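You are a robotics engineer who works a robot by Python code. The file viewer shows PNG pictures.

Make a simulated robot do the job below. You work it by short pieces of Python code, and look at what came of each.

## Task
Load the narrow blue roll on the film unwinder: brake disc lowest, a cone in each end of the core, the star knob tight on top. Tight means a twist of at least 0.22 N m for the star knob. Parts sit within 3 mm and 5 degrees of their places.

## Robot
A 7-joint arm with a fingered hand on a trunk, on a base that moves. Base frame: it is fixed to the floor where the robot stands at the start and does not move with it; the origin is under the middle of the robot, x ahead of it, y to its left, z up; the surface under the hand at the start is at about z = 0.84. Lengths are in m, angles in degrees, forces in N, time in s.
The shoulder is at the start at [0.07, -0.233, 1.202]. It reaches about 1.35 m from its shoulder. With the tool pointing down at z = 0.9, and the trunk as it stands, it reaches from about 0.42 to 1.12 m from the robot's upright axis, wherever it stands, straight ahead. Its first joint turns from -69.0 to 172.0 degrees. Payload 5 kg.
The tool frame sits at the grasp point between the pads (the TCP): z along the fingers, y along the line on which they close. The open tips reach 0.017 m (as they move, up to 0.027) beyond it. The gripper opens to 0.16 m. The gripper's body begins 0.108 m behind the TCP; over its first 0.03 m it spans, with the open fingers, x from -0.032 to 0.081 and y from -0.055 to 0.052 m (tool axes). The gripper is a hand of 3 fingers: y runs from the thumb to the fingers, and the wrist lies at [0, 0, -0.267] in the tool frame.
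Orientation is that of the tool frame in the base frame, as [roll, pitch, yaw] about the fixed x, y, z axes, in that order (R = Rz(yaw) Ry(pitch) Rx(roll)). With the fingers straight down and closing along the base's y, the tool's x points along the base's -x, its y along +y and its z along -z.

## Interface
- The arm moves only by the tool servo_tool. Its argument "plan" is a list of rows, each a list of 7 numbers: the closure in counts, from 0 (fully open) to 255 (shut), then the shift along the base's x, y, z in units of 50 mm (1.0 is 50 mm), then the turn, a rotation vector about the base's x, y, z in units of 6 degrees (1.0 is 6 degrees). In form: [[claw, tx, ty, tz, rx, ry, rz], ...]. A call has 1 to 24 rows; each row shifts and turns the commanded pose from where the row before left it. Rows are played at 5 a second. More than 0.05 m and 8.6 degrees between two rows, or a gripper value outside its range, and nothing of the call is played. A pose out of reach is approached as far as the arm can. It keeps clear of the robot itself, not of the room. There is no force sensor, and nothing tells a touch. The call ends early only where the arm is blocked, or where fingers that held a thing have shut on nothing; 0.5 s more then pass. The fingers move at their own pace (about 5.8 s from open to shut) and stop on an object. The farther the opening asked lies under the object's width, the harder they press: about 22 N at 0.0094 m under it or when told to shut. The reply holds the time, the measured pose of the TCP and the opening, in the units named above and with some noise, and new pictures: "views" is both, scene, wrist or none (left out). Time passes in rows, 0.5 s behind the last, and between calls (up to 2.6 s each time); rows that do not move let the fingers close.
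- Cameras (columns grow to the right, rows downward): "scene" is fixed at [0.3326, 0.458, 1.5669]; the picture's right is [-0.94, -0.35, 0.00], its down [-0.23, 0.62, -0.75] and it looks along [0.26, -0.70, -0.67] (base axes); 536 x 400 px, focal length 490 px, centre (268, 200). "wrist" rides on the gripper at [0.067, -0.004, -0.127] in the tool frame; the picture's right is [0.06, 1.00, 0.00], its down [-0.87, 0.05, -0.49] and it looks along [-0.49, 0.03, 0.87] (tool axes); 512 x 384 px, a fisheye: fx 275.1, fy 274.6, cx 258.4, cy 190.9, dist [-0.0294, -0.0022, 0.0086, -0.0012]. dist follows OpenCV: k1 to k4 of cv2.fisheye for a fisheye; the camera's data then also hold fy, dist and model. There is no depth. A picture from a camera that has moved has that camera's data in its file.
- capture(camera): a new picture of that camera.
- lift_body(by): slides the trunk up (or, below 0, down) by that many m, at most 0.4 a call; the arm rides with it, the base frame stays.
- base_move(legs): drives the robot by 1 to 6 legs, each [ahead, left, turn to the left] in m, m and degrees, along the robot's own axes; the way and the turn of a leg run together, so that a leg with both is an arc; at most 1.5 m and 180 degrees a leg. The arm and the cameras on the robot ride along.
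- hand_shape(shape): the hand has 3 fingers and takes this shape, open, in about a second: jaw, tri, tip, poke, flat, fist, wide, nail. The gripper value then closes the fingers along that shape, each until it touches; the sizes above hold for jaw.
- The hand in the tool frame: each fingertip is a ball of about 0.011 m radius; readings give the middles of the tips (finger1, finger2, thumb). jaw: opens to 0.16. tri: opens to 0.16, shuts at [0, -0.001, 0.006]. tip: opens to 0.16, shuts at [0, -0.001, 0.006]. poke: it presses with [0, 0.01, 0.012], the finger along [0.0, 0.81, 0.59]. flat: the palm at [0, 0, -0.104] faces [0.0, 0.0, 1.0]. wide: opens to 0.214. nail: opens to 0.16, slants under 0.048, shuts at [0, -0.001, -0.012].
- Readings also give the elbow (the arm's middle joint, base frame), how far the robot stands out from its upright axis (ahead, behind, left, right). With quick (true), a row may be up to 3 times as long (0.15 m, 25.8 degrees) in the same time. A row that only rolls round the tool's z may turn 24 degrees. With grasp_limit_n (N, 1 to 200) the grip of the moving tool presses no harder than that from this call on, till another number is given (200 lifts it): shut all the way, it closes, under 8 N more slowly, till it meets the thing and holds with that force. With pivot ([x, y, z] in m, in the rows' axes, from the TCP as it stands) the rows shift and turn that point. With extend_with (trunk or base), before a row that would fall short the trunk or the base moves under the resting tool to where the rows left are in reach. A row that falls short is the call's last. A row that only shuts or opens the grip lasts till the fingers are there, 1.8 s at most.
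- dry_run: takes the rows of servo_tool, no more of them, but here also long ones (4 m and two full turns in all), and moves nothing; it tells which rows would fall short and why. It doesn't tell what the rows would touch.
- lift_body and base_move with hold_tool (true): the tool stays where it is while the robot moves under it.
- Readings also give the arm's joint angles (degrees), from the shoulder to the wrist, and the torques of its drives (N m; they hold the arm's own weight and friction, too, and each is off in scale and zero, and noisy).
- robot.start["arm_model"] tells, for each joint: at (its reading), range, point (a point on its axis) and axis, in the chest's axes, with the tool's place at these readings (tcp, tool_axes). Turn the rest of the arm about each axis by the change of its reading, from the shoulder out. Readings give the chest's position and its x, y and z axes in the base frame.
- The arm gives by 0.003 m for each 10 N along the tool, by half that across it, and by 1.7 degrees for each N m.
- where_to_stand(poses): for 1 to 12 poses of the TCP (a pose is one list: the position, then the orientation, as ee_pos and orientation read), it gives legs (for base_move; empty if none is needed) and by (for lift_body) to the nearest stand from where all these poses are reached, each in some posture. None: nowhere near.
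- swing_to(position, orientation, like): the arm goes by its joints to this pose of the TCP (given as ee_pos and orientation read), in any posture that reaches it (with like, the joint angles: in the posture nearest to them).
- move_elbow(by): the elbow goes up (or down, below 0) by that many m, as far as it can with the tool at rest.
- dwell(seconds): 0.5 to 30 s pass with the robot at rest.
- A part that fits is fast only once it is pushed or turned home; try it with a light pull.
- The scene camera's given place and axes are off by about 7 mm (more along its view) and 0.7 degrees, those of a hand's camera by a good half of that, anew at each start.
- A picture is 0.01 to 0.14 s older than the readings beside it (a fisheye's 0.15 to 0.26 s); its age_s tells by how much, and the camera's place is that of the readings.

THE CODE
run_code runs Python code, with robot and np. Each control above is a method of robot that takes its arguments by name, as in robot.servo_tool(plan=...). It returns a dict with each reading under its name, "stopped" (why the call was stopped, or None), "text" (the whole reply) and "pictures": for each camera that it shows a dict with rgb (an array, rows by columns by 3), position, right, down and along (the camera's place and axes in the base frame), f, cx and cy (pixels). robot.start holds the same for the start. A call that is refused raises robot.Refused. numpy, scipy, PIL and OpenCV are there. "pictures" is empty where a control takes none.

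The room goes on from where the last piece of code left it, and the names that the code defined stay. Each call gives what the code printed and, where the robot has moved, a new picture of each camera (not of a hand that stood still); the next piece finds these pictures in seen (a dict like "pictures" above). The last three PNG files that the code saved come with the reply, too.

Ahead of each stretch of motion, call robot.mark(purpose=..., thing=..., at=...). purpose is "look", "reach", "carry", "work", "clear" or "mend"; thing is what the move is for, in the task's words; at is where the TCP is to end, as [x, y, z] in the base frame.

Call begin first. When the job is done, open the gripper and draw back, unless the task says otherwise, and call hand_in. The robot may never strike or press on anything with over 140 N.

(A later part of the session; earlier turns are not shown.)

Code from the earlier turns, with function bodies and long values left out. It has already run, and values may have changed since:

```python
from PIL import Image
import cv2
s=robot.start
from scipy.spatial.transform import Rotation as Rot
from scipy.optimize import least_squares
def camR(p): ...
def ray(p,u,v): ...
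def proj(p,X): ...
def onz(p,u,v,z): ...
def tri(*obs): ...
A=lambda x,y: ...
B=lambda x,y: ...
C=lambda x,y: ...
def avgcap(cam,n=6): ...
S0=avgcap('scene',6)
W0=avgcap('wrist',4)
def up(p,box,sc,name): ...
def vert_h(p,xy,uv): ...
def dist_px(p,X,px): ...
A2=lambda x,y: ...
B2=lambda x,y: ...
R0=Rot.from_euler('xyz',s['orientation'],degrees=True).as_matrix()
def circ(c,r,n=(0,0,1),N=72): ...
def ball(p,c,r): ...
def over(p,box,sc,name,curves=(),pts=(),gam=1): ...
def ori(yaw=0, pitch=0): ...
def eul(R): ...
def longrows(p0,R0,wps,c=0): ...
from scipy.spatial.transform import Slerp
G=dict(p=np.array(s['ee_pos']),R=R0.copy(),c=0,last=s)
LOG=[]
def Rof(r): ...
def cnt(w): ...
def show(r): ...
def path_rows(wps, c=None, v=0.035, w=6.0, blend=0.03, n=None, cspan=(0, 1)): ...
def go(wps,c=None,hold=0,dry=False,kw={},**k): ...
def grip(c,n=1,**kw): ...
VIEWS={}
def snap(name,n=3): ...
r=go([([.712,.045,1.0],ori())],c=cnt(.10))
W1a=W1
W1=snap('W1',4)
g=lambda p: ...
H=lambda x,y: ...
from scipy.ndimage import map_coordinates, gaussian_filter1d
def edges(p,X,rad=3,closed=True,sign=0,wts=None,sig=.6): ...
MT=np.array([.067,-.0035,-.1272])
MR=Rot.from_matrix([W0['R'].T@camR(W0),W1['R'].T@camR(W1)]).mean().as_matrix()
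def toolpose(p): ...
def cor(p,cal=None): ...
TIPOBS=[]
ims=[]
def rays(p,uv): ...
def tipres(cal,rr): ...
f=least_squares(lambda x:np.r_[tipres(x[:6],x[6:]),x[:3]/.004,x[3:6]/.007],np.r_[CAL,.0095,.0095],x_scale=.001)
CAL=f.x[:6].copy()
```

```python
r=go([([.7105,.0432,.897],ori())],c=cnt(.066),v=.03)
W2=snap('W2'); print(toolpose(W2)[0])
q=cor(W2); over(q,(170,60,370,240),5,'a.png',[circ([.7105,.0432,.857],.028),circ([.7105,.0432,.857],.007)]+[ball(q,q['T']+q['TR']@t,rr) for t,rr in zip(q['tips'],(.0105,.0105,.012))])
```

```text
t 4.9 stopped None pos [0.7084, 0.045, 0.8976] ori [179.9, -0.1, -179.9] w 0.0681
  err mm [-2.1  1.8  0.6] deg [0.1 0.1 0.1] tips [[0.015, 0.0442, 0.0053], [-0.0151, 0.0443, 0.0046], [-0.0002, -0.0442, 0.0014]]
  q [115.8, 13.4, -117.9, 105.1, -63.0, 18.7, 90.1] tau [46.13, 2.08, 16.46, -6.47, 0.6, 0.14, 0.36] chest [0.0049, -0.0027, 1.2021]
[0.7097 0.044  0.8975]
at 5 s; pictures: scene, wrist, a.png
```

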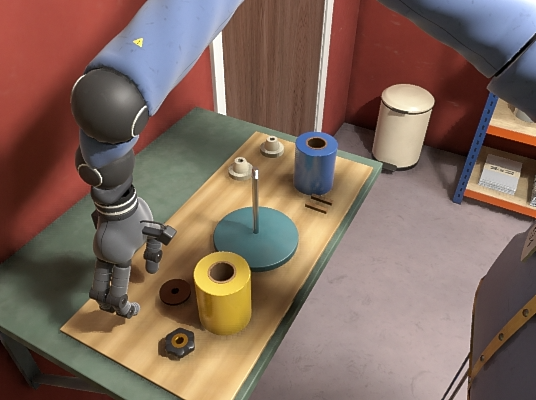

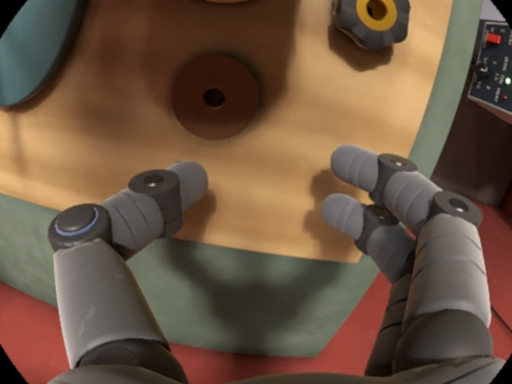

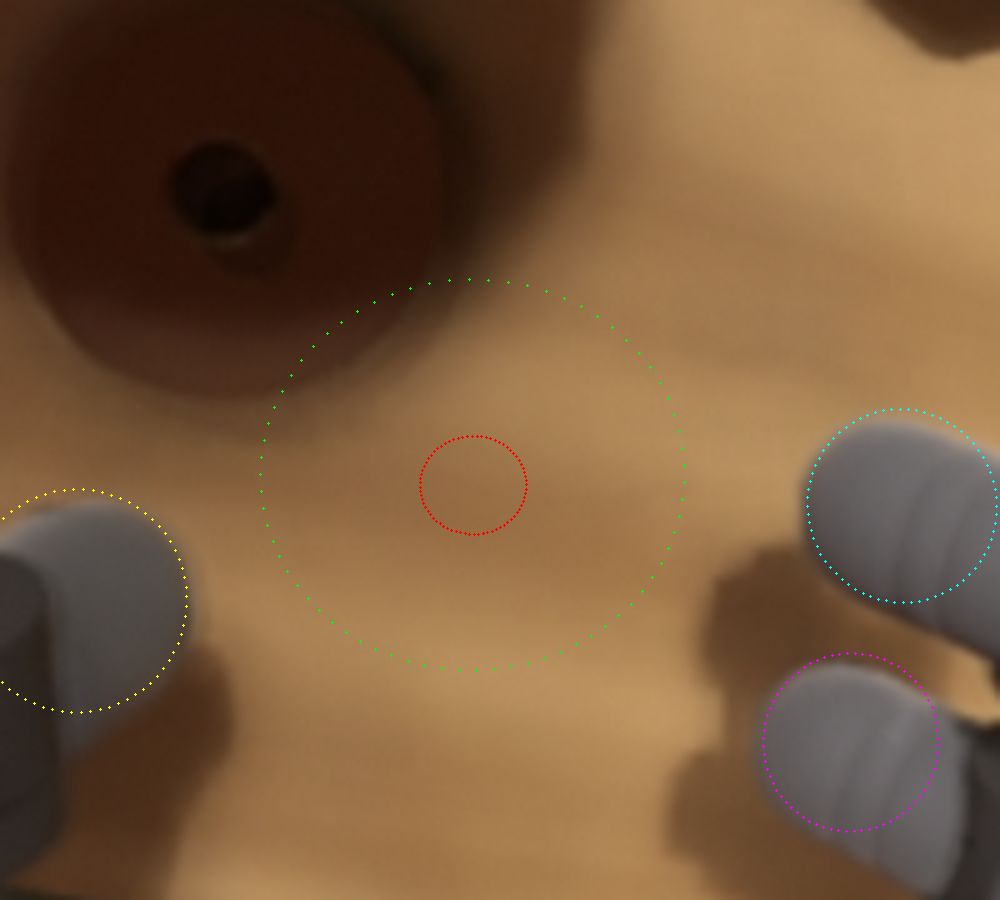

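```python
W2a=W2; W2=snap('W2',4); S2=avgcap('scene',4)
print(np.abs(W2['f32']-W2a['f32']).mean(), toolpose(W2)[0])
up(W2,(160,40,280,150),8,'a.png')
im=np.hstack([np.array(over(VIEWS[n],(u-15,v-15,u+15,v+15),12,'t.png')) for n,u,v in(('W0',234,182),('W1',333,205),('W2',358,263))])
im2=np.hstack([np.array(over(VIEWS[n],(u-15,v-15,u+15,v+15),12,'t.png')) for n,u,v in(('W0',237,270),('W1',308,306),('W2',316,357))])
Image.fromarray(np.vstack([im,im2])).save('t.png')
up(S2,(70,200,290,380),5,'b.png')
print('corner',tri((cor(W1),*H(666,410)),(cor(W0),*C(937,730)),(cor(W2),358,263)))
print('knob',tri((cor(W1),285+542/12,242/12),(cor(W0),*C(832,206)),(cor(W2),377,10)))
print('disc',onz(cor(W2),215,97,.857),onz(S2,175,292,.857)-onz(S0,*B(195,425),.857))
```

```text
1.9359561 [0.7098 0.044  0.8976]
corner (array([0.8136, 0.1393, 0.8493]), [0.0012, 0.0006, 0.001])
knob (array([0.6066, 0.0994, 0.8734]), [0.001, 0.0008, 0.0011])
disc [0.6718 0.0101 0.857 ] [-0.0446 -0.0371  0.    ]
at 5 s; pictures: a.png, t.png, b.png
```

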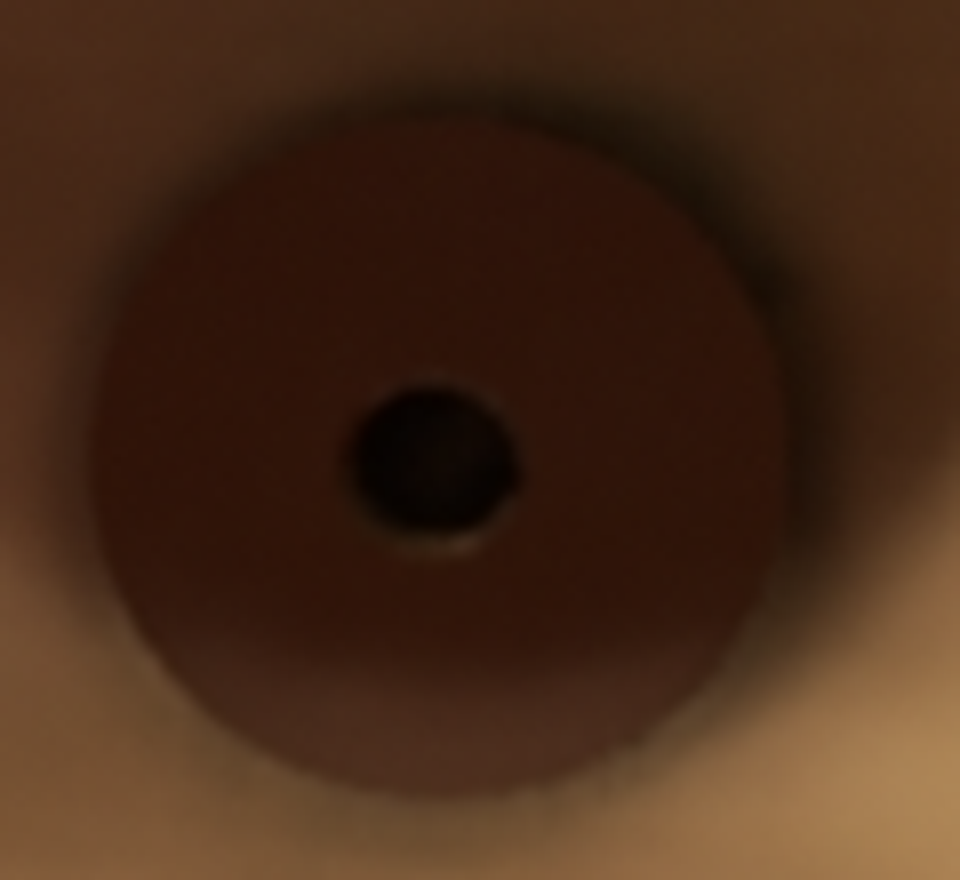

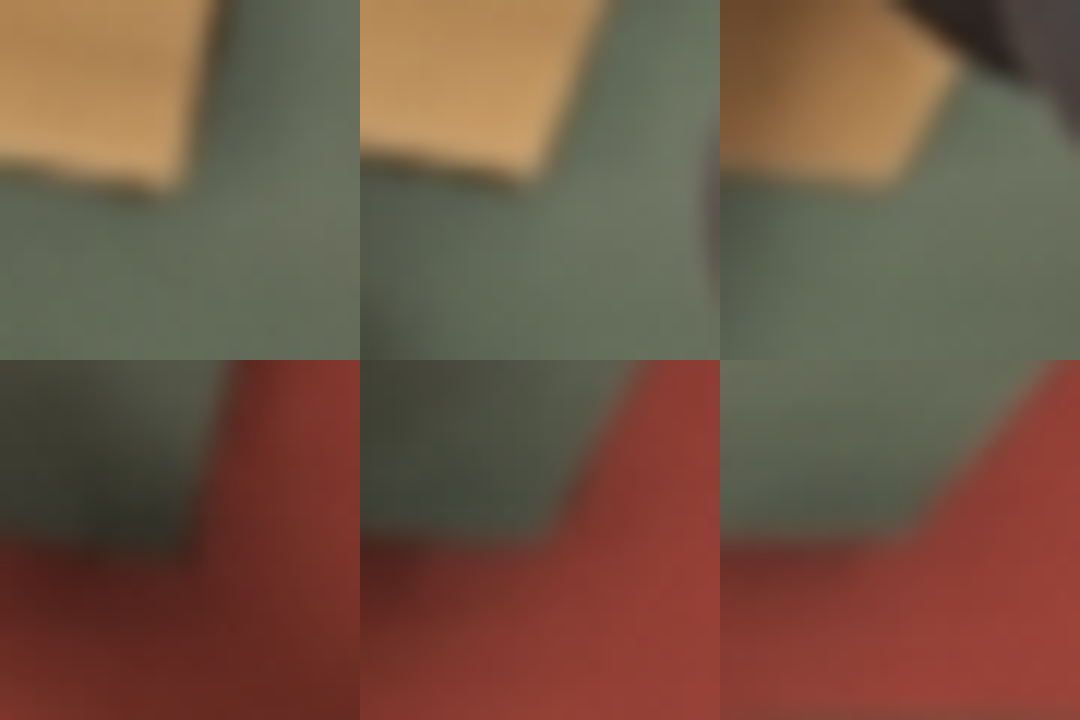

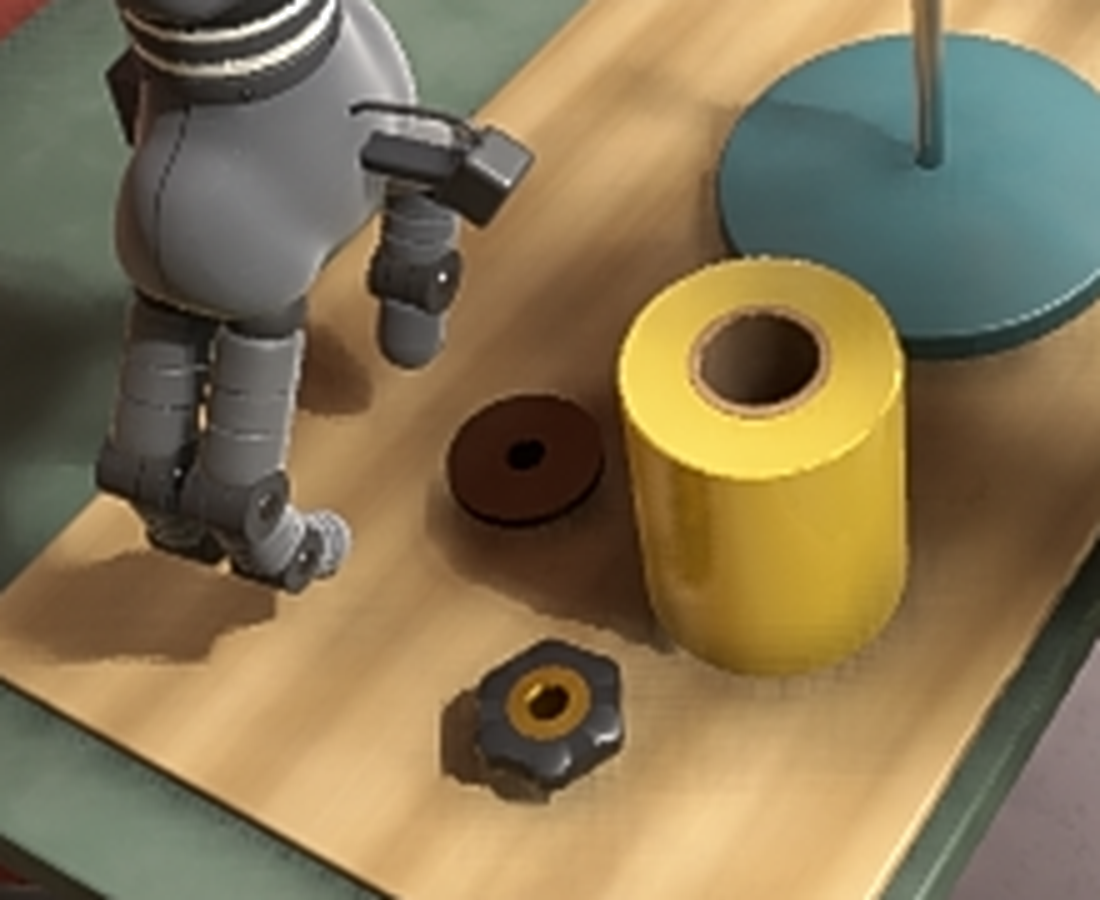

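```python
def rays(p,uv):
    uv=np.atleast_2d(uv)
    if p.get('model')=='fisheye':
        x=(uv[:,0]-p['cx'])/p['f']; y=(uv[:,1]-p['cy'])/p['fy']; rd=np.maximum(np.hypot(x,y),1e-9); k=p['dist']; th=rd.copy()
        for i in range(6):
            th-=(th*(1+k[0]*th**2+k[1]*th**4+k[2]*th**6+k[3]*th**8)-rd)/(1+3*k[0]*th**2+5*k[1]*th**4+7*k[2]*th**6+9*k[3]*th**8)
        d=np.c_[x/rd*np.sin(th),y/rd*np.sin(th),np.cos(th)]
    else:
        d=np.c_[(uv[:,0]-p['cx'])/p['f'],(uv[:,1]-p['cy'])/p['f'],np.ones(len(uv))]; d/=np.linalg.norm(d,axis=1)[:,None]
    return d@camR(p).T
def bp(p,uv,z):
    d=rays(p,uv); o=np.array(p['position']); return o+d*((z-o[2])/d[:,2])[:,None]
def cres(p,e,n,c,r):
    X=bp(p,e,c[2]); v=X-c; Y=c+r*v/np.linalg.norm(v,axis=1)[:,None]; return np.sum((e-proj(p,Y))*n,1)
def lres(p,e,n,c,a):
    X=bp(p,e,c[2]); d=np.array([np.cos(a),np.sin(a),0]); Y=c+np.outer((X-c)@d,d); return np.sum((e-proj(p,Y))*n,1)
def seg(c,a,l0,l1,N=50): return np.array(c)+np.outer(np.linspace(l0,l1,N),[np.cos(a),np.sin(a),0])
def col(p,uv): return np.stack([map_coordinates(p['f32'][...,k],[uv[:,1]-.5,uv[:,0]-.5],order=1,mode='nearest') for k in range(3)],-1)
green=lambda c:(c[:,1]>c[:,0]+1)&(c[:,1]>c[:,2]+7); warm=lambda c:c[:,0]>c[:,2]*1.5+5
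inimg=lambda e:(e[:,0]>4)&(e[:,0]<508)&(e[:,1]>4)&(e[:,1]<380)&(np.hypot(e[:,0]-258,e[:,1]-191)<285)
PAR=dict(bc=np.array([.8136,.1393,.850]),tc=np.array([1.022,.146,.845]),ba=np.array([np.radians(-7)]),ta=np.array([np.radians(-7)]),dA=np.array([.711,.044]),dB=np.array([.672,.0095]),dzr=np.array([.855,.028]),kn=np.array([.6066,.0994,.8734,.013]),un=np.array([.58,-.171,.867,.085]))
a=bp(cor(W0),[(20,147),(220,180)],.85); print(np.degrees(np.arctan2(*(a[1]-a[0])[:2]))); PAR['ba'][0]=-np.arctan2(*(a[1]-a[0])[:2]); PAR['ta'][0]=PAR['ba'][0]
PAR['tc']=tri((cor(W0),237.3,271.5),(cor(W1),308.5,306.5),(cor(W2),316.5,356.5))[0]; print(PAR['tc'])
CIRC=dict(dA=lambda P:(np.r_[P['dA'],P['dzr'][0]],P['dzr'][1]),dB=lambda P:(np.r_[P['dB'],P['dzr'][0]],P['dzr'][1]),kn=lambda P:(P['kn'][:3],P['kn'][3]),un=lambda P:(P['un'][:3],P['un'][3]))
LINE=dict(bf=lambda P:(P['bc'],P['ba'][0]-np.pi/2,.66),bl=lambda P:(P['bc'],P['ba'][0]+np.pi,.3),tf=lambda P:(P['tc'],P['ta'][0]-np.pi/2,.7),tl=lambda P:(P['tc'],P['ta'][0]+np.pi,.5))
OBS={}
def collect(nm,feats,rad=3):
    q=cor(VIEWS[nm]); cv=[];pts=[]
    for k in feats:
        if k in LINE:
            c,a,l=LINE[k](PAR); X=seg(c,a,.008,l); e,st,n=edges(q,X,rad,closed=False); c1,c2=col(q,e+3*n),col(q,e-3*n)
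            ok=(st>5)&inimg(e)&((green(c1)&warm(c2))|(green(c2)&warm(c1)))
        else:
            c,r=CIRC[k](PAR); X=circ(c,r,N=48); e,st,n=edges(q,X,rad); ok=(st>4)&inimg(e)
            if k in('un','dA','dB'): ok&=np.sum((X-c)*(X-q['position']),1)>-.02*r
            if k=='un': c1=col(q,e-3*n); ok&=(c1[:,2]>c1[:,0]+10)&warm(col(q,e+3*n))
        OBS[nm,k]=(e[ok],n[ok]); cv.append(X); pts+=list(e[ok])
    return q,cv,pts
def bundle(usetips=1.):
    global CAL,PAR,DP
    keys=list(PAR); sz=np.cumsum([len(PAR[k]) for k in keys]); names=sorted({n for n,_ in OBS}); x0=np.r_[CAL,np.concatenate([PAR[k] for k in keys]),np.zeros(6*len(names))]
    def un(x): return x[:6],dict(zip(keys,np.split(x[6:6+sz[-1]],sz[:-1]))),x[6+sz[-1]:].reshape(-1,6)
    def res(x,rep=False):
        cal,P,dp=un(x); Q={}
        for nm,d in zip(names,dp):
            q=cor(VIEWS[nm],cal); M=Rot.from_rotvec(d[3:]).as_matrix()@camR(q); q.update(position=q['position']+d[:3],right=M[:,0],down=M[:,1],along=M[:,2]); Q[nm]=q
        out=[]
        for (nm,k),(e,n) in OBS.items():
            if len(e)==0: continue
            rr=lres(Q[nm],e,n,*LINE[k](P)[:2]) if k in LINE else cres(Q[nm],e,n,*CIRC[k](P))
            if rep: print(nm,k,len(e),round(rr.mean(),2),round(rr.std(),2),end=' | ')
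            out.append(rr/.6)
        return np.r_[np.concatenate(out),usetips*tipres(cal,(.0105,.012)),cal[:3]/.004,cal[3:]/.007,(dp/np.array([.0003]*3+[.0007]*3)).ravel(),(x-x0)[6:6+sz[-1]]/.05]
    f=least_squares(res,x0,x_scale=.001,loss='soft_l1'); CAL,PAR,dp=un(f.x); DP=dict(zip(names,dp)); res(f.x,True)
    sd=np.sqrt(np.diag(np.linalg.inv(f.jac.T@f.jac))); _,SP,_=un(sd)
    print('\nCAL',CAL,sd[:6]); [print(k,v,SP[k]) for k,v in PAR.items()]; print(dict(zip(names,np.round(dp*1e3,1).tolist())))
for it in range(2):
    o0=collect('W0',['bf','bl','tf','tl','dA','kn','un'],4-it*2);o1=collect('W1',['bf','bl','tf','tl','dA','kn','un'],4-it*2);o2=collect('W2',['bf','bl','tf','tl','dB','kn','un'],4-it*2)
    bundle()
over(o1[0],(0,0,512,384),2,'a.png',o1[1],o1[2]);over(o2[0],(0,0,512,384),2,'b.png',o2[1],o2[2])
```

```text
7.4365645678575145
[1.0306 0.1475 0.8403]
W0 bf 31 0.04 0.14 | W0 bl 47 0.04 0.11 | W0 tf 17 -0.11 0.13 | W0 tl 25 -0.01 0.16 | W0 dA 26 0.25 0.88 | W0 kn 29 0.03 0.09 | W0 un 23 0.03 0.2 | W1 bf 30 0.03 0.12 | W1 bl 41 -0.04 0.07 | W1 tf 17 0.02 0.28 | W1 tl 21 -0.02 0.07 | W1 dA 35 -0.15 0.3 | W1 kn 48 -0.01 0.1 | W1 un 10 -0.0 0.24 | W2 bf 16 -0.09 0.1 | W2 bl 23 0.01 0.07 | W2 tf 17 0.08 0.09 | W2 tl 29 0.03 0.07 | W2 dB 46 0.63 1.55 | W2 kn 28 -0.0 0.09 | W2 un 1 -0.27 0.0 | 
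CAL [ 0.0011 -0.0058  0.001  -0.0029 -0.0021  0.0016] [0.0004 0.0004 0.0003 0.0015 0.0018 0.0022]
bc [0.8144 0.14   0.8483] [0.0007 0.0006 0.0009]
tc [1.0338 0.1492 0.8392] [0.0015 0.001  0.0011]
ba [-0.1393] [0.0022]
ta [-0.1394] [0.0023]
dA [0.7123 0.0448] [0.0006 0.0005]
dB [0.6728 0.0096] [0.0005 0.0006]
dzr [0.8544 0.0281] [0.0017 0.0003]
kn [0.6066 0.1008 0.8708 0.0131] [0.0004 0.0004 0.001  0.0001]
un [ 0.5806 -0.166   0.8654  0.0835] [0.001  0.0067 0.0077 0.0015]
{'W0': [-0.1, 0.0, 0.1, 0.1, -0.0, -0.2], 'W1': [0.2, -0.8, -1.3, -0.3, -0.0, -0.4], 'W2': [-0.0, 0.4, 0.3, 0.4, 0.0, 0.5]}
W0 bf 32 0.02 0.15 | W0 bl 47 0.02 0.1 | W0 tf 16 -0.13 0.12 | W0 tl 25 -0.02 0.14 | W0 dA 27 0.16 0.5 | W0 kn 48 0.02 0.1 | W0 un 25 0.03 0.24 | W1 bf 30 0.02 0.13 | W1 bl 41 -0.01 0.07 | W1 tf 17 0.04 0.12 | W1 tl 19 -0.01 0.06 | W1 dA 36 0.01 0.29 | W1 kn 48 -0.01 0.09 | W1 un 13 0.0 0.37 | W2 bf 16 -0.05 0.11 | W2 bl 24 0.0 0.07 | W2 tf 18 0.09 0.09 | W2 tl 28 0.04 0.07 | W2 dB 40 0.1 0.62 | W2 kn 29 -0.01 0.07 | W2 un 2 -0.09 0.13 | 
CAL [ 0.001  -0.0059  0.0009 -0.0037 -0.0014  0.0012] [0.0004 0.0003 0.0003 0.0015 0.0017 0.0022]
bc [0.8144 0.1402 0.8482] [0.0007 0.0006 0.0009]
tc [1.0337 0.1494 0.839 ] [0.0014 0.001  0.0011]
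ba [-0.1392] [0.0022]
ta [-0.1397] [0.0023]
dA [0.7124 0.0448] [0.0006 0.0005]
dB [0.6733 0.0095] [0.0005 0.0006]
dzr [0.8536 0.0281] [0.0016 0.0002]
kn [0.6065 0.1008 0.8707 0.0131] [0.0004 0.0004 0.0009 0.0001]
un [ 0.5801 -0.1699  0.8609  0.0843] [0.0009 0.0052 0.006  0.0012]
{'W0': [-0.1, 0.0, 0.1, 0.1, -0.1, -0.2], 'W1': [0.2, -0.8, -1.3, -0.3, -0.0, -0.4], 'W2': [-0.1, 0.4, 0.3, 0.4, 0.1, 0.6]}
at 5 s; pictures: a.png, b.png
```

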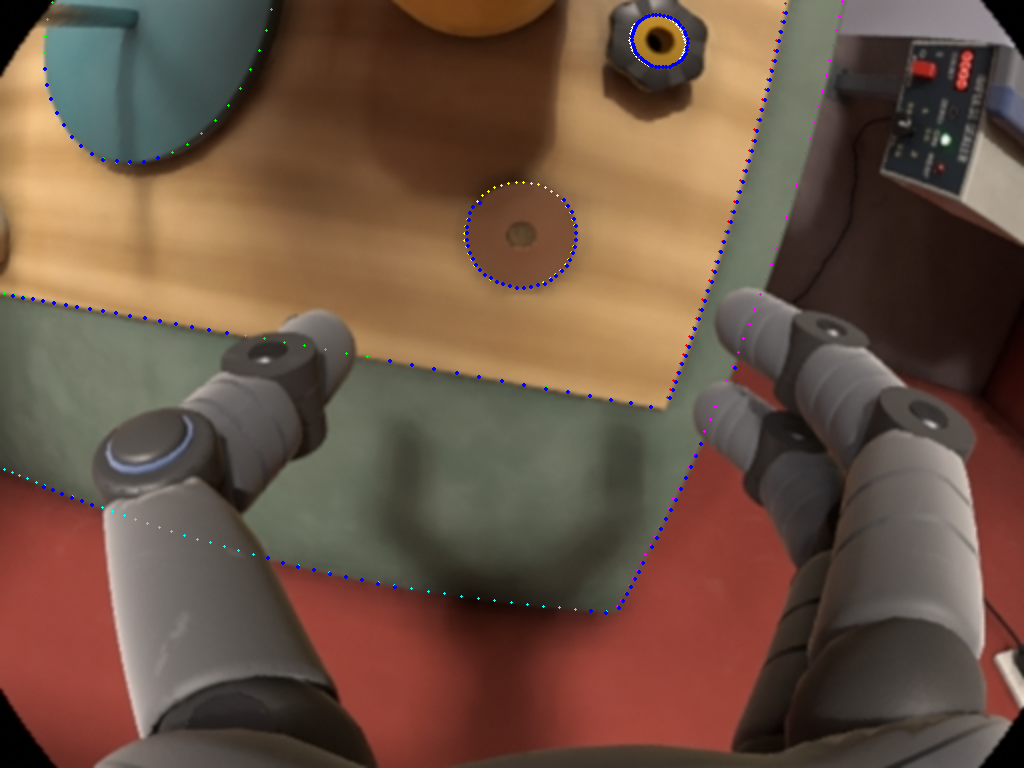

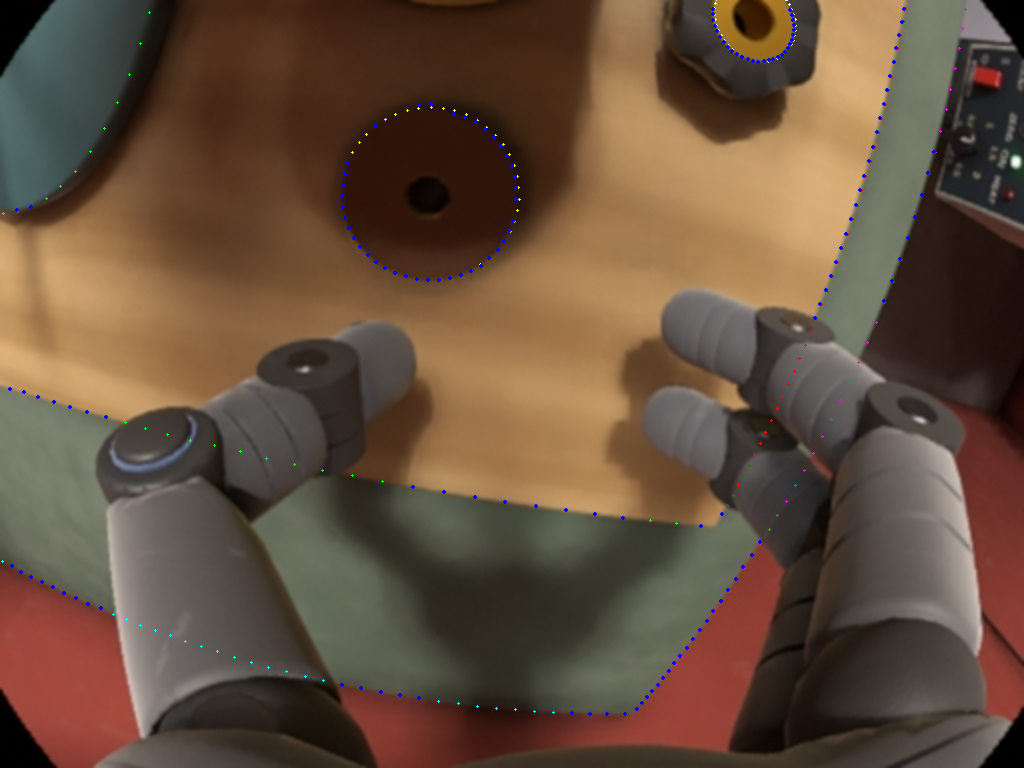

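```python
print('yellow',bp(cor(W0),[C(478,93)],.958))
Rg=ori(-35); pd=np.r_[PAR['dB'],0]-.0012*Rg[:,1]
robot.mark(purpose='reach',thing='brake disc',at=[pd[0],pd[1],.856])
r=go([([pd[0],pd[1],.875],Rg)],c=cnt(.059),v=.02,w=7,hold=1)
W3=snap('W3'); print(toolpose(W3)[0])
def tipballs(q): return [ball(q,q['T']+q['TR']@t,rr) for t,rr in zip(q['tips'],(.0105,.0105,.012))]
q=cor(W3); over(q,(170,90,380,260),5,'a.png',[circ(*CIRC['dB'](PAR))]+tipballs(q),gam=.7)
S3=avgcap('scene',3); up(S3,(100,200,260,340),6,'b.png')
```

```text
yellow [[0.5656 0.0136 0.958 ]]
t 7.5 stopped None pos [0.6706, 0.0109, 0.8767] ori [-180.0, 0.3, 144.8] w 0.0594
  err mm [-2.   2.4  1.7] deg [-0.17 -0.25 -0.2 ] tips [[0.0148, 0.0389, -0.0028], [-0.0149, 0.0396, -0.0029], [-0.0004, -0.0394, -0.0046]]
  q [113.2, 18.1, -115.5, 112.0, -65.6, 13.4, 127.1] tau [44.19, -0.03, 17.11, -5.28, 0.45, 0.26, 0.24] chest [0.0063, -0.0031, 1.2009]
[0.6706 0.0083 0.8771]
at 7 s; pictures: scene, wrist, a.png, b.png
```

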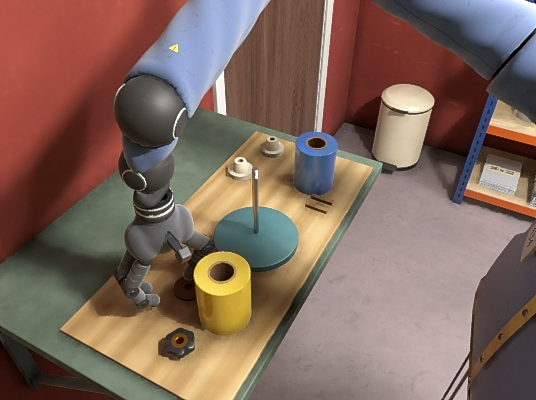

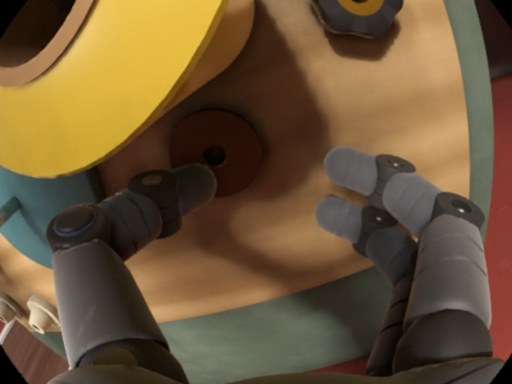

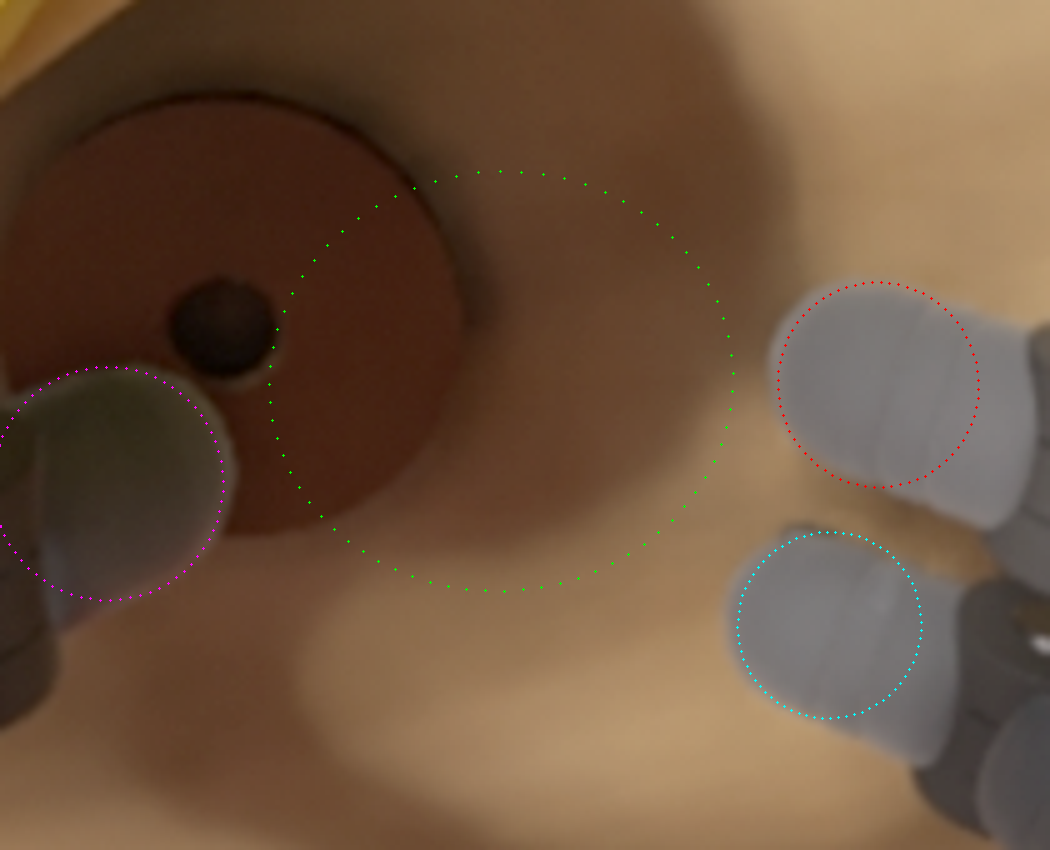

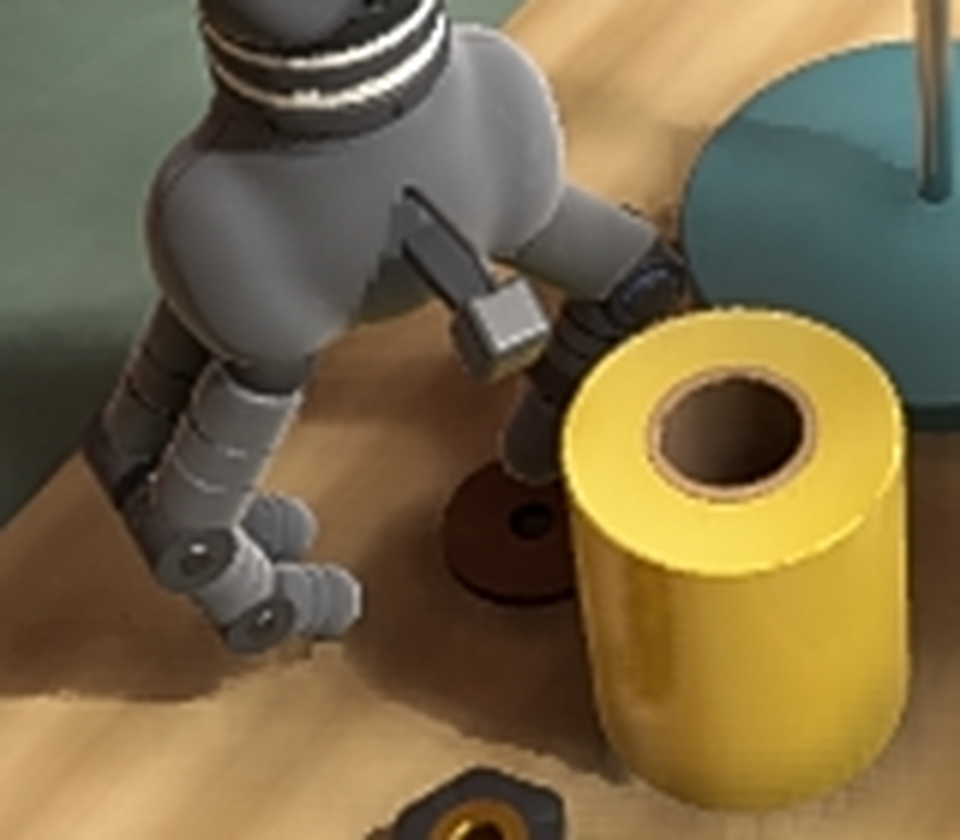

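```python
r=robot.dwell(seconds=1.0); show(r)
W3a=W3; W3=snap('W3',4); print(toolpose(W3)[0],np.abs(W3['f32']-W3a['f32']).mean())
PAR['dC']=bp(cor(W3),[(215,155.5)],.8536)[0,:2]; print(PAR['dC'])
CIRC['dC']=lambda P:(np.r_[P['dC'],P['dzr'][0]],P['dzr'][1])
for it in range(2):
    o=collect('W3',['bf','bl','tl','dC','kn'],4-it*2); 
    if it: bundle()
    else:
        import io,contextlib
        with contextlib.redirect_stdout(io.StringIO()): bundle()
over(o[0],(0,0,512,384),2,'a.png',o[1]+[circ([.5656,.0136,.958],.045)],o[2],gam=.7)
S3=avgcap('scene',3); up(S3,(100,200,260,340),6,'b.png')
```

```text
t 8.4 stopped None pos [0.6706, 0.0108, 0.8768] ori [-180.0, 0.2, 144.8] w 0.0594
  err mm [-2.   2.3  1.8] deg [-0.12 -0.16 -0.2 ] tips [[0.0148, 0.04, -0.003], [-0.0153, 0.04, -0.0028], [-0.0001, -0.0412, -0.0048]]
  q [113.2, 18.1, -115.5, 112.0, -65.6, 13.4, 127.1] tau [44.26, 0.36, 16.91, -5.79, 0.52, 0.13, 0.27] chest [0.0062, -0.0032, 1.2009]
[0.6706 0.0083 0.8771] 6.249842
[ 0.6481 -0.0138]
W0 bf 32 -0.01 0.15 | W0 bl 47 0.0 0.11 | W0 tf 16 -0.12 0.14 | W0 tl 25 -0.03 0.14 | W0 dA 27 0.13 0.51 | W0 kn 48 0.02 0.11 | W0 un 25 0.02 0.23 | W1 bf 30 0.02 0.13 | W1 bl 41 -0.01 0.08 | W1 tf 17 0.05 0.13 | W1 tl 19 0.0 0.06 | W1 dA 36 0.0 0.29 | W1 kn 48 -0.0 0.09 | W1 un 13 -0.01 0.37 | W2 bf 16 -0.04 0.1 | W2 bl 24 0.01 0.08 | W2 tf 18 0.07 0.1 | W2 tl 28 0.06 0.07 | W2 dB 40 0.08 0.61 | W2 kn 29 0.02 0.08 | W2 un 2 -0.03 0.11 | W3 bf 15 0.08 0.09 | W3 bl 26 0.01 0.08 | W3 tl 18 -0.03 0.09 | W3 dC 27 0.15 0.6 | W3 kn 17 -0.04 0.11 | 
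CAL [ 0.001  -0.006   0.0007 -0.0038 -0.0003  0.0015] [0.0003 0.0003 0.0003 0.0012 0.0013 0.0021]
bc [0.8139 0.1399 0.8485] [0.0006 0.0005 0.0007]
tc [1.033  0.149  0.8393] [0.0013 0.0009 0.0008]
ba [-0.1394] [0.0021]
ta [-0.1404] [0.0023]
dA [0.7119 0.0445] [0.0005 0.0004]
dB [0.6729 0.0092] [0.0005 0.0004]
dzr [0.8539 0.0281] [0.0014 0.0002]
kn [0.6061 0.1006 0.8708 0.0132] [0.0004 0.0004 0.0008 0.0001]
un [ 0.5796 -0.1705  0.8607  0.0844] [0.0009 0.0051 0.0059 0.0012]
dC [ 0.6488 -0.0127] [0.0006 0.0006]
{'W0': [-0.1, -0.1, 0.2, -0.3, -0.1, -0.1], 'W1': [0.1, -1.1, -1.2, -0.2, 0.0, -0.2], 'W2': [-0.3, 0.1, 0.5, 0.4, 0.0, 1.0], 'W3': [0.4, 0.7, -0.1, 0.6, 0.0, -0.4]}
at 8 s; pictures: scene, wrist, a.png, b.png
```

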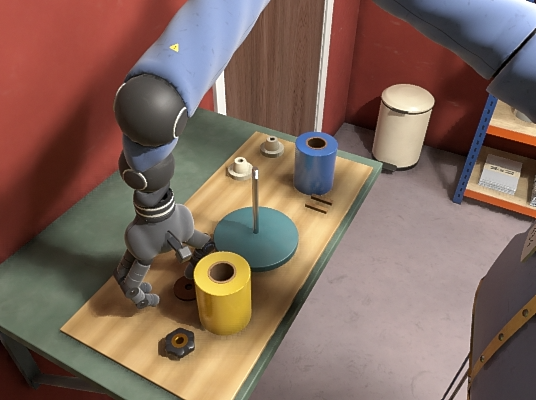

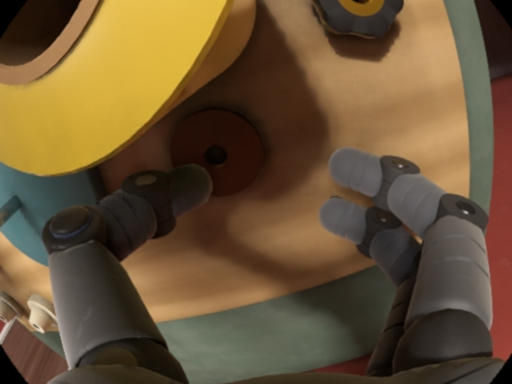

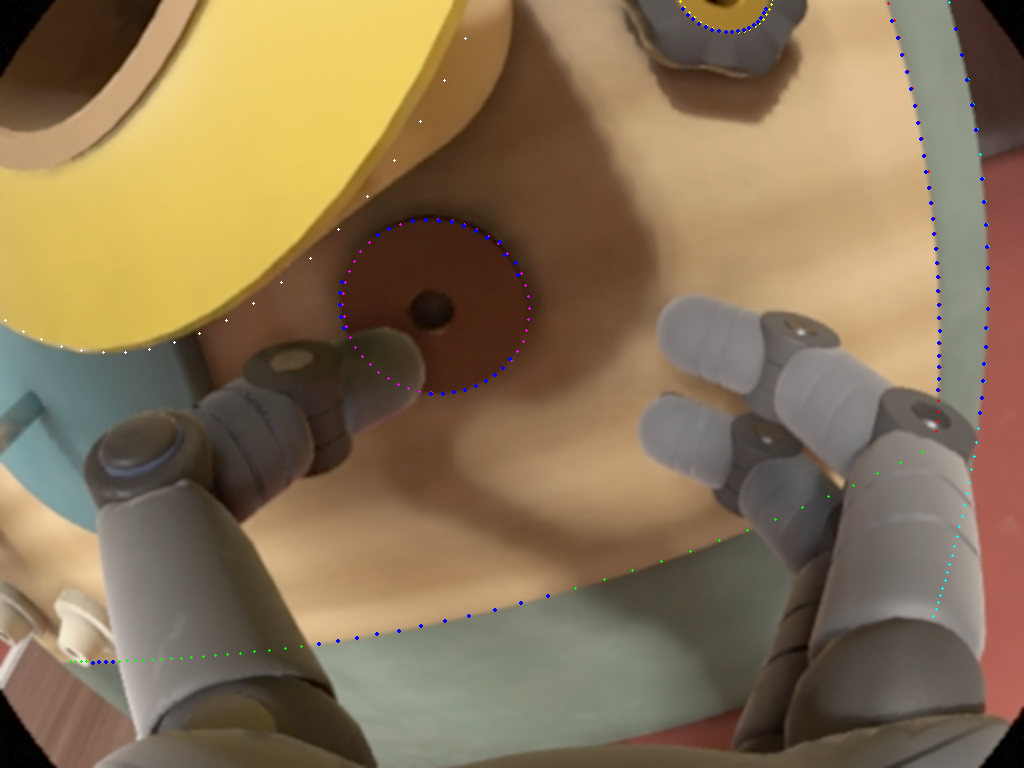

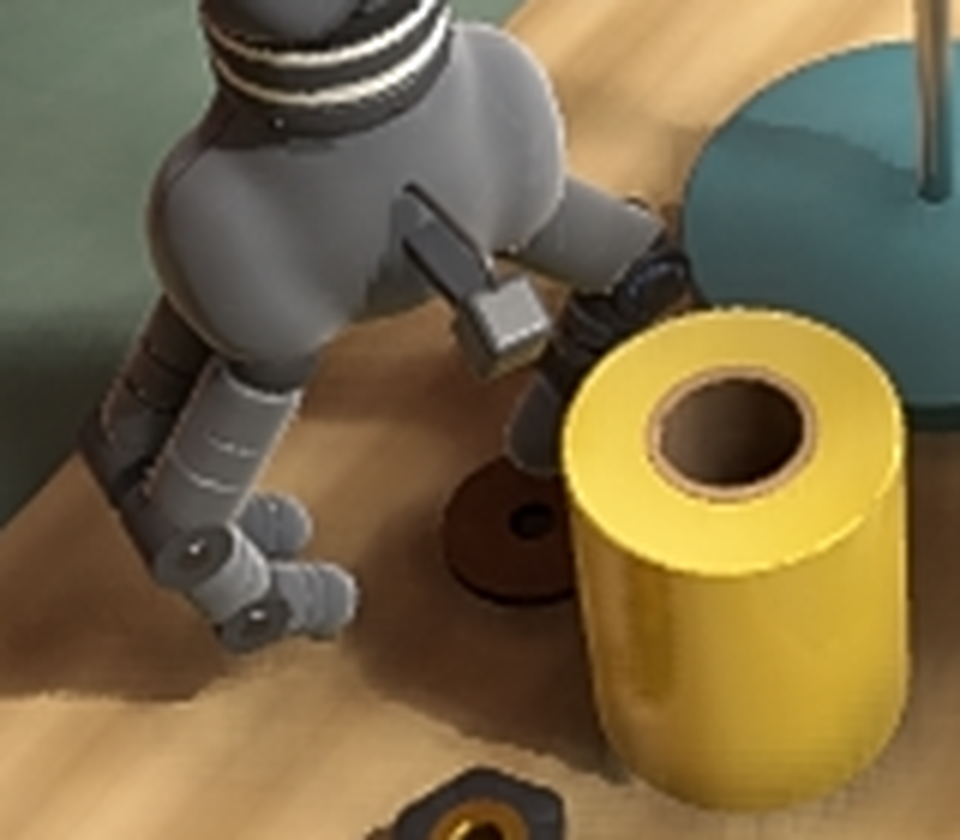

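```python
def fitcirc(obs,x0,fix={},rads=(6,3,2),N=120,minst=4,verb=True):
    # obs: list of (picture, selector(X,e,n,c)->mask, edge weights)
    x=np.array(x0,float)
    for rad in rads:
        E=[]
        for q,sel,w in obs:
            X=circ(x[:3],x[3],N=N); e,st,n=edges(q,X,rad,wts=w); ok=(st>minst)&(inimg(e) if 'dist' in q else True)
            if sel: ok=ok&sel(X,e,n,x[:3])
            E.append((q,e[ok],n[ok]))
        f=least_squares(lambda y:np.r_[np.concatenate([cres(q,e,n,y[:3],y[3]) for q,e,n in E])/.3,[(y[k]-v)/1e-5 for k,v in fix.items()],(y-x0)/.05],x,x_scale=.001,loss='cauchy' if rad<4 else 'soft_l1'); x=f.x
    if verb: print('circle',x,[(len(e),round(float(np.median(np.abs(cres(q,e,n,x[:3],x[3])))),2)) for q,e,n in E])
    return x,E
far=lambda q:(lambda X,e,n,c:np.sum((X-c)*(X-q['position']),1)>0)
q3=cor(W3);q0=cor(W0)
pts3=np.array([(10,326),(100,351),(200,322),(260,277),(320,218),(380,140),(430,60),(455,5)])/2
pts0=np.array([C(352,120),C(370,190),C(420,235),C(480,244),C(560,207),C(615,130),C(630,60),C(390,10)])
f=least_squares(lambda y:np.r_[np.linalg.norm(bp(q3,pts3,y[2])-y[:3],axis=1)-y[3],.3*(np.linalg.norm(bp(q0,pts0,y[2])-y[:3],axis=1)-y[3])],[.565,.012,.956,.045]); print(f.x,f.fun); YR=f.x
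# scene camera from known points
kp=[(PAR['bc'],(60,329.5)),(np.r_[PAR['dA'],.8539],B(194,425)),(PAR['kn'][:3],B(418,661)),(YR[:3],B(673,255)),(PAR['un'][:3],A(336,703))]
def scor(p,x):
    q=dict(p); M=Rot.from_rotvec(x[3:]).as_matrix()@camR(p); q.update(position=p['position']+x[:3],right=M[:,0],down=M[:,1],along=M[:,2]); return q
f=least_squares(lambda x:np.r_[np.concatenate([(proj(scor(S0,x),X)[0]-uv)/.6 for X,uv in kp]),x[:3]/.007,x[3:]/.012],np.zeros(6),x_scale=.001); SC=f.x; print(SC,f.fun)
sq=scor(S3,SC); T,TR=q3['T'],q3['TR']
over(sq,(150,220,220,280),14,'a.png',[ball(sq,q3['position'],.002),ball(sq,T+TR@MT,.002),np.array([T+TR@[x,-.004,-.108] for x in np.linspace(0,.081,28)]),circ(YR[:3],YR[3])])
```

```text
[0.565  0.0144 0.9607 0.0439] [-0.0001  0.0004  0.0003 -0.0001 -0.0001 -0.0003 -0.0002 -0.0003 -0.0003 -0.0002  0.      0.0003  0.0004  0.0005  0.0007 -0.0003]
[-0.0014 -0.0058  0.0017  0.0149  0.0081 -0.0061] [ 0.0291  0.0986 -0.5036 -0.4056  0.6687  0.3451 -0.2948 -1.2112  0.1554  1.3248 -0.1954 -0.8274  0.2447  1.2408  0.6791 -0.5107]
at 8 s; pictures: a.png
```

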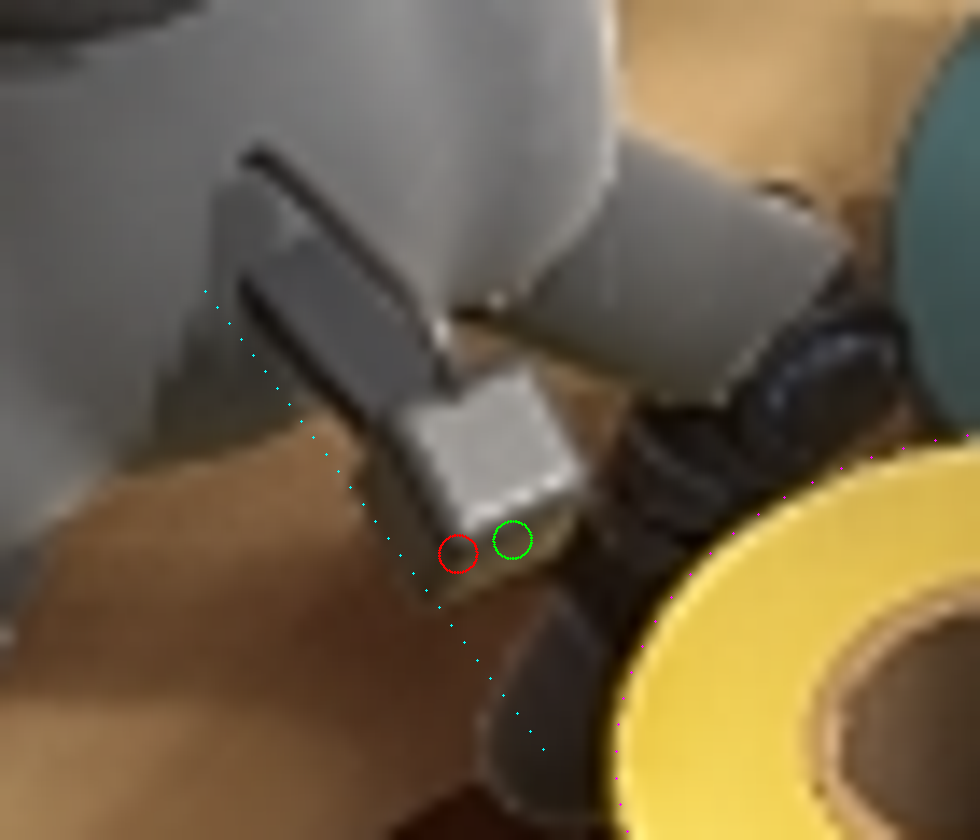

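```python
pd=np.r_[PAR['dC'],0]-.0012*Rg[:,1]+[.001,-.0007,0]
robot.mark(purpose='reach',thing='brake disc',at=[pd[0],pd[1],.855])
r=go([([pd[0],pd[1],.871],Rg),([pd[0],pd[1],.8545],Rg)],c=cnt(.0555),v=.01,blend=.005,hold=1)
S4=avgcap('scene',3); sq=scor(S4,SC); 
def tipw(r): return np.array(r['ee_pos'])+np.array(r['fingertips'])@Rof(r).T
print(tipw(r))
over(sq,(130,240,230,320),10,'a.png',[circ(*CIRC['dC'](PAR))]+[ball(sq,t,.0105) for t in tipw(r)],gam=.7)
```

```text
t 10.3 stopped None pos [0.6481, -0.0144, 0.8558] ori [-180.0, 0.3, 144.8] w 0.0562
  err mm [-1.  -0.   1.3] deg [-0.17 -0.25 -0.2 ] tips [[0.0151, 0.0389, -0.0061], [-0.0148, 0.0391, -0.0059], [0.0004, -0.0397, -0.0075]]
  q [111.9, 20.5, -116.0, 116.1, -65.5, 10.3, 128.2] tau [42.13, -1.48, 16.05, -4.3, 0.49, 0.25, 0.37] chest [0.006, -0.0035, 1.2009]
[[ 0.6582  0.0261  0.8618]
 [ 0.6827  0.009   0.8618]
 [ 0.6249 -0.0466  0.8633]]
at 10 s; pictures: scene, wrist, a.png
```

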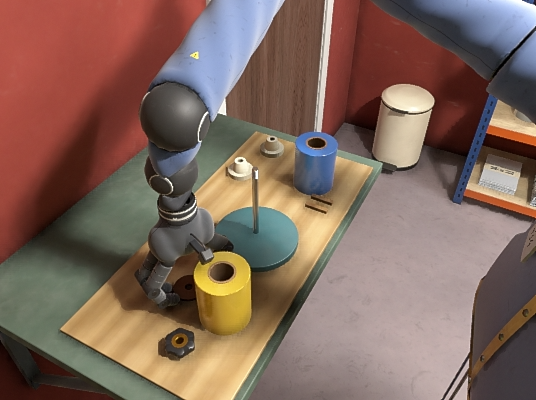

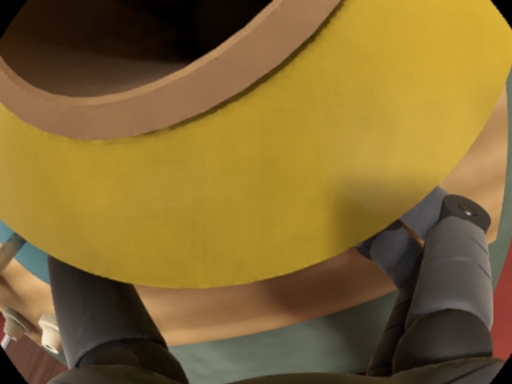

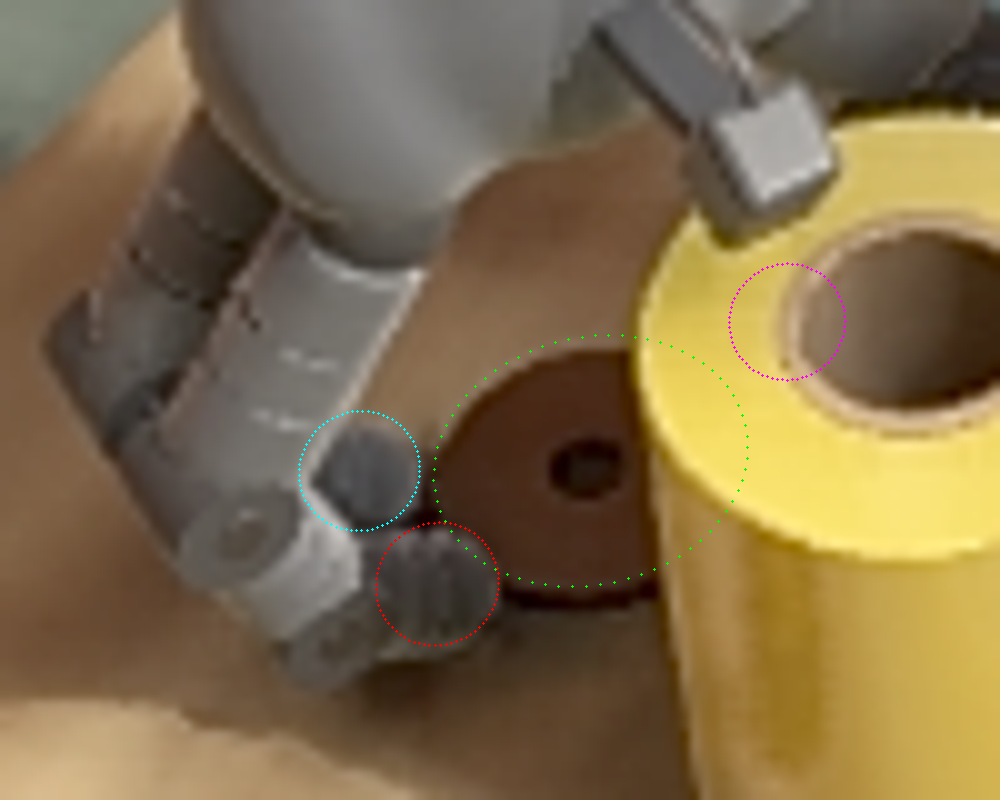

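```python
r=go([([pd[0],pd[1],.8472],Rg)],c=cnt(.0515),n=3,hold=1,kw=dict(grasp_limit_n=6))
print(tipw(r))
S4=avgcap('scene',3); sq=scor(S4,SC); 
over(sq,(130,240,230,320),10,'a.png',gam=.6)
```

```text
t 11.2 stopped None pos [0.6486, -0.0118, 0.8531] ori [-179.9, 0.2, 144.8] w 0.0542
  err mm [-0.5  2.6  5.9] deg [-0.2  -0.11 -0.2 ] tips [[0.0149, 0.0361, -0.008], [-0.0147, 0.0348, -0.0068], [0.0, -0.0371, -0.0085]]
  q [111.9, 20.1, -116.6, 115.7, -64.9, 10.3, 128.2] tau [36.76, -0.85, 11.29, -3.39, 0.51, -0.09, 0.37] chest [0.0049, -0.0019, 1.2017]
[[ 0.6572  0.0263  0.861 ]
 [ 0.6807  0.0082  0.8599]
 [ 0.6272 -0.0421  0.8617]]
at 11 s; pictures: scene, wrist, a.png
```

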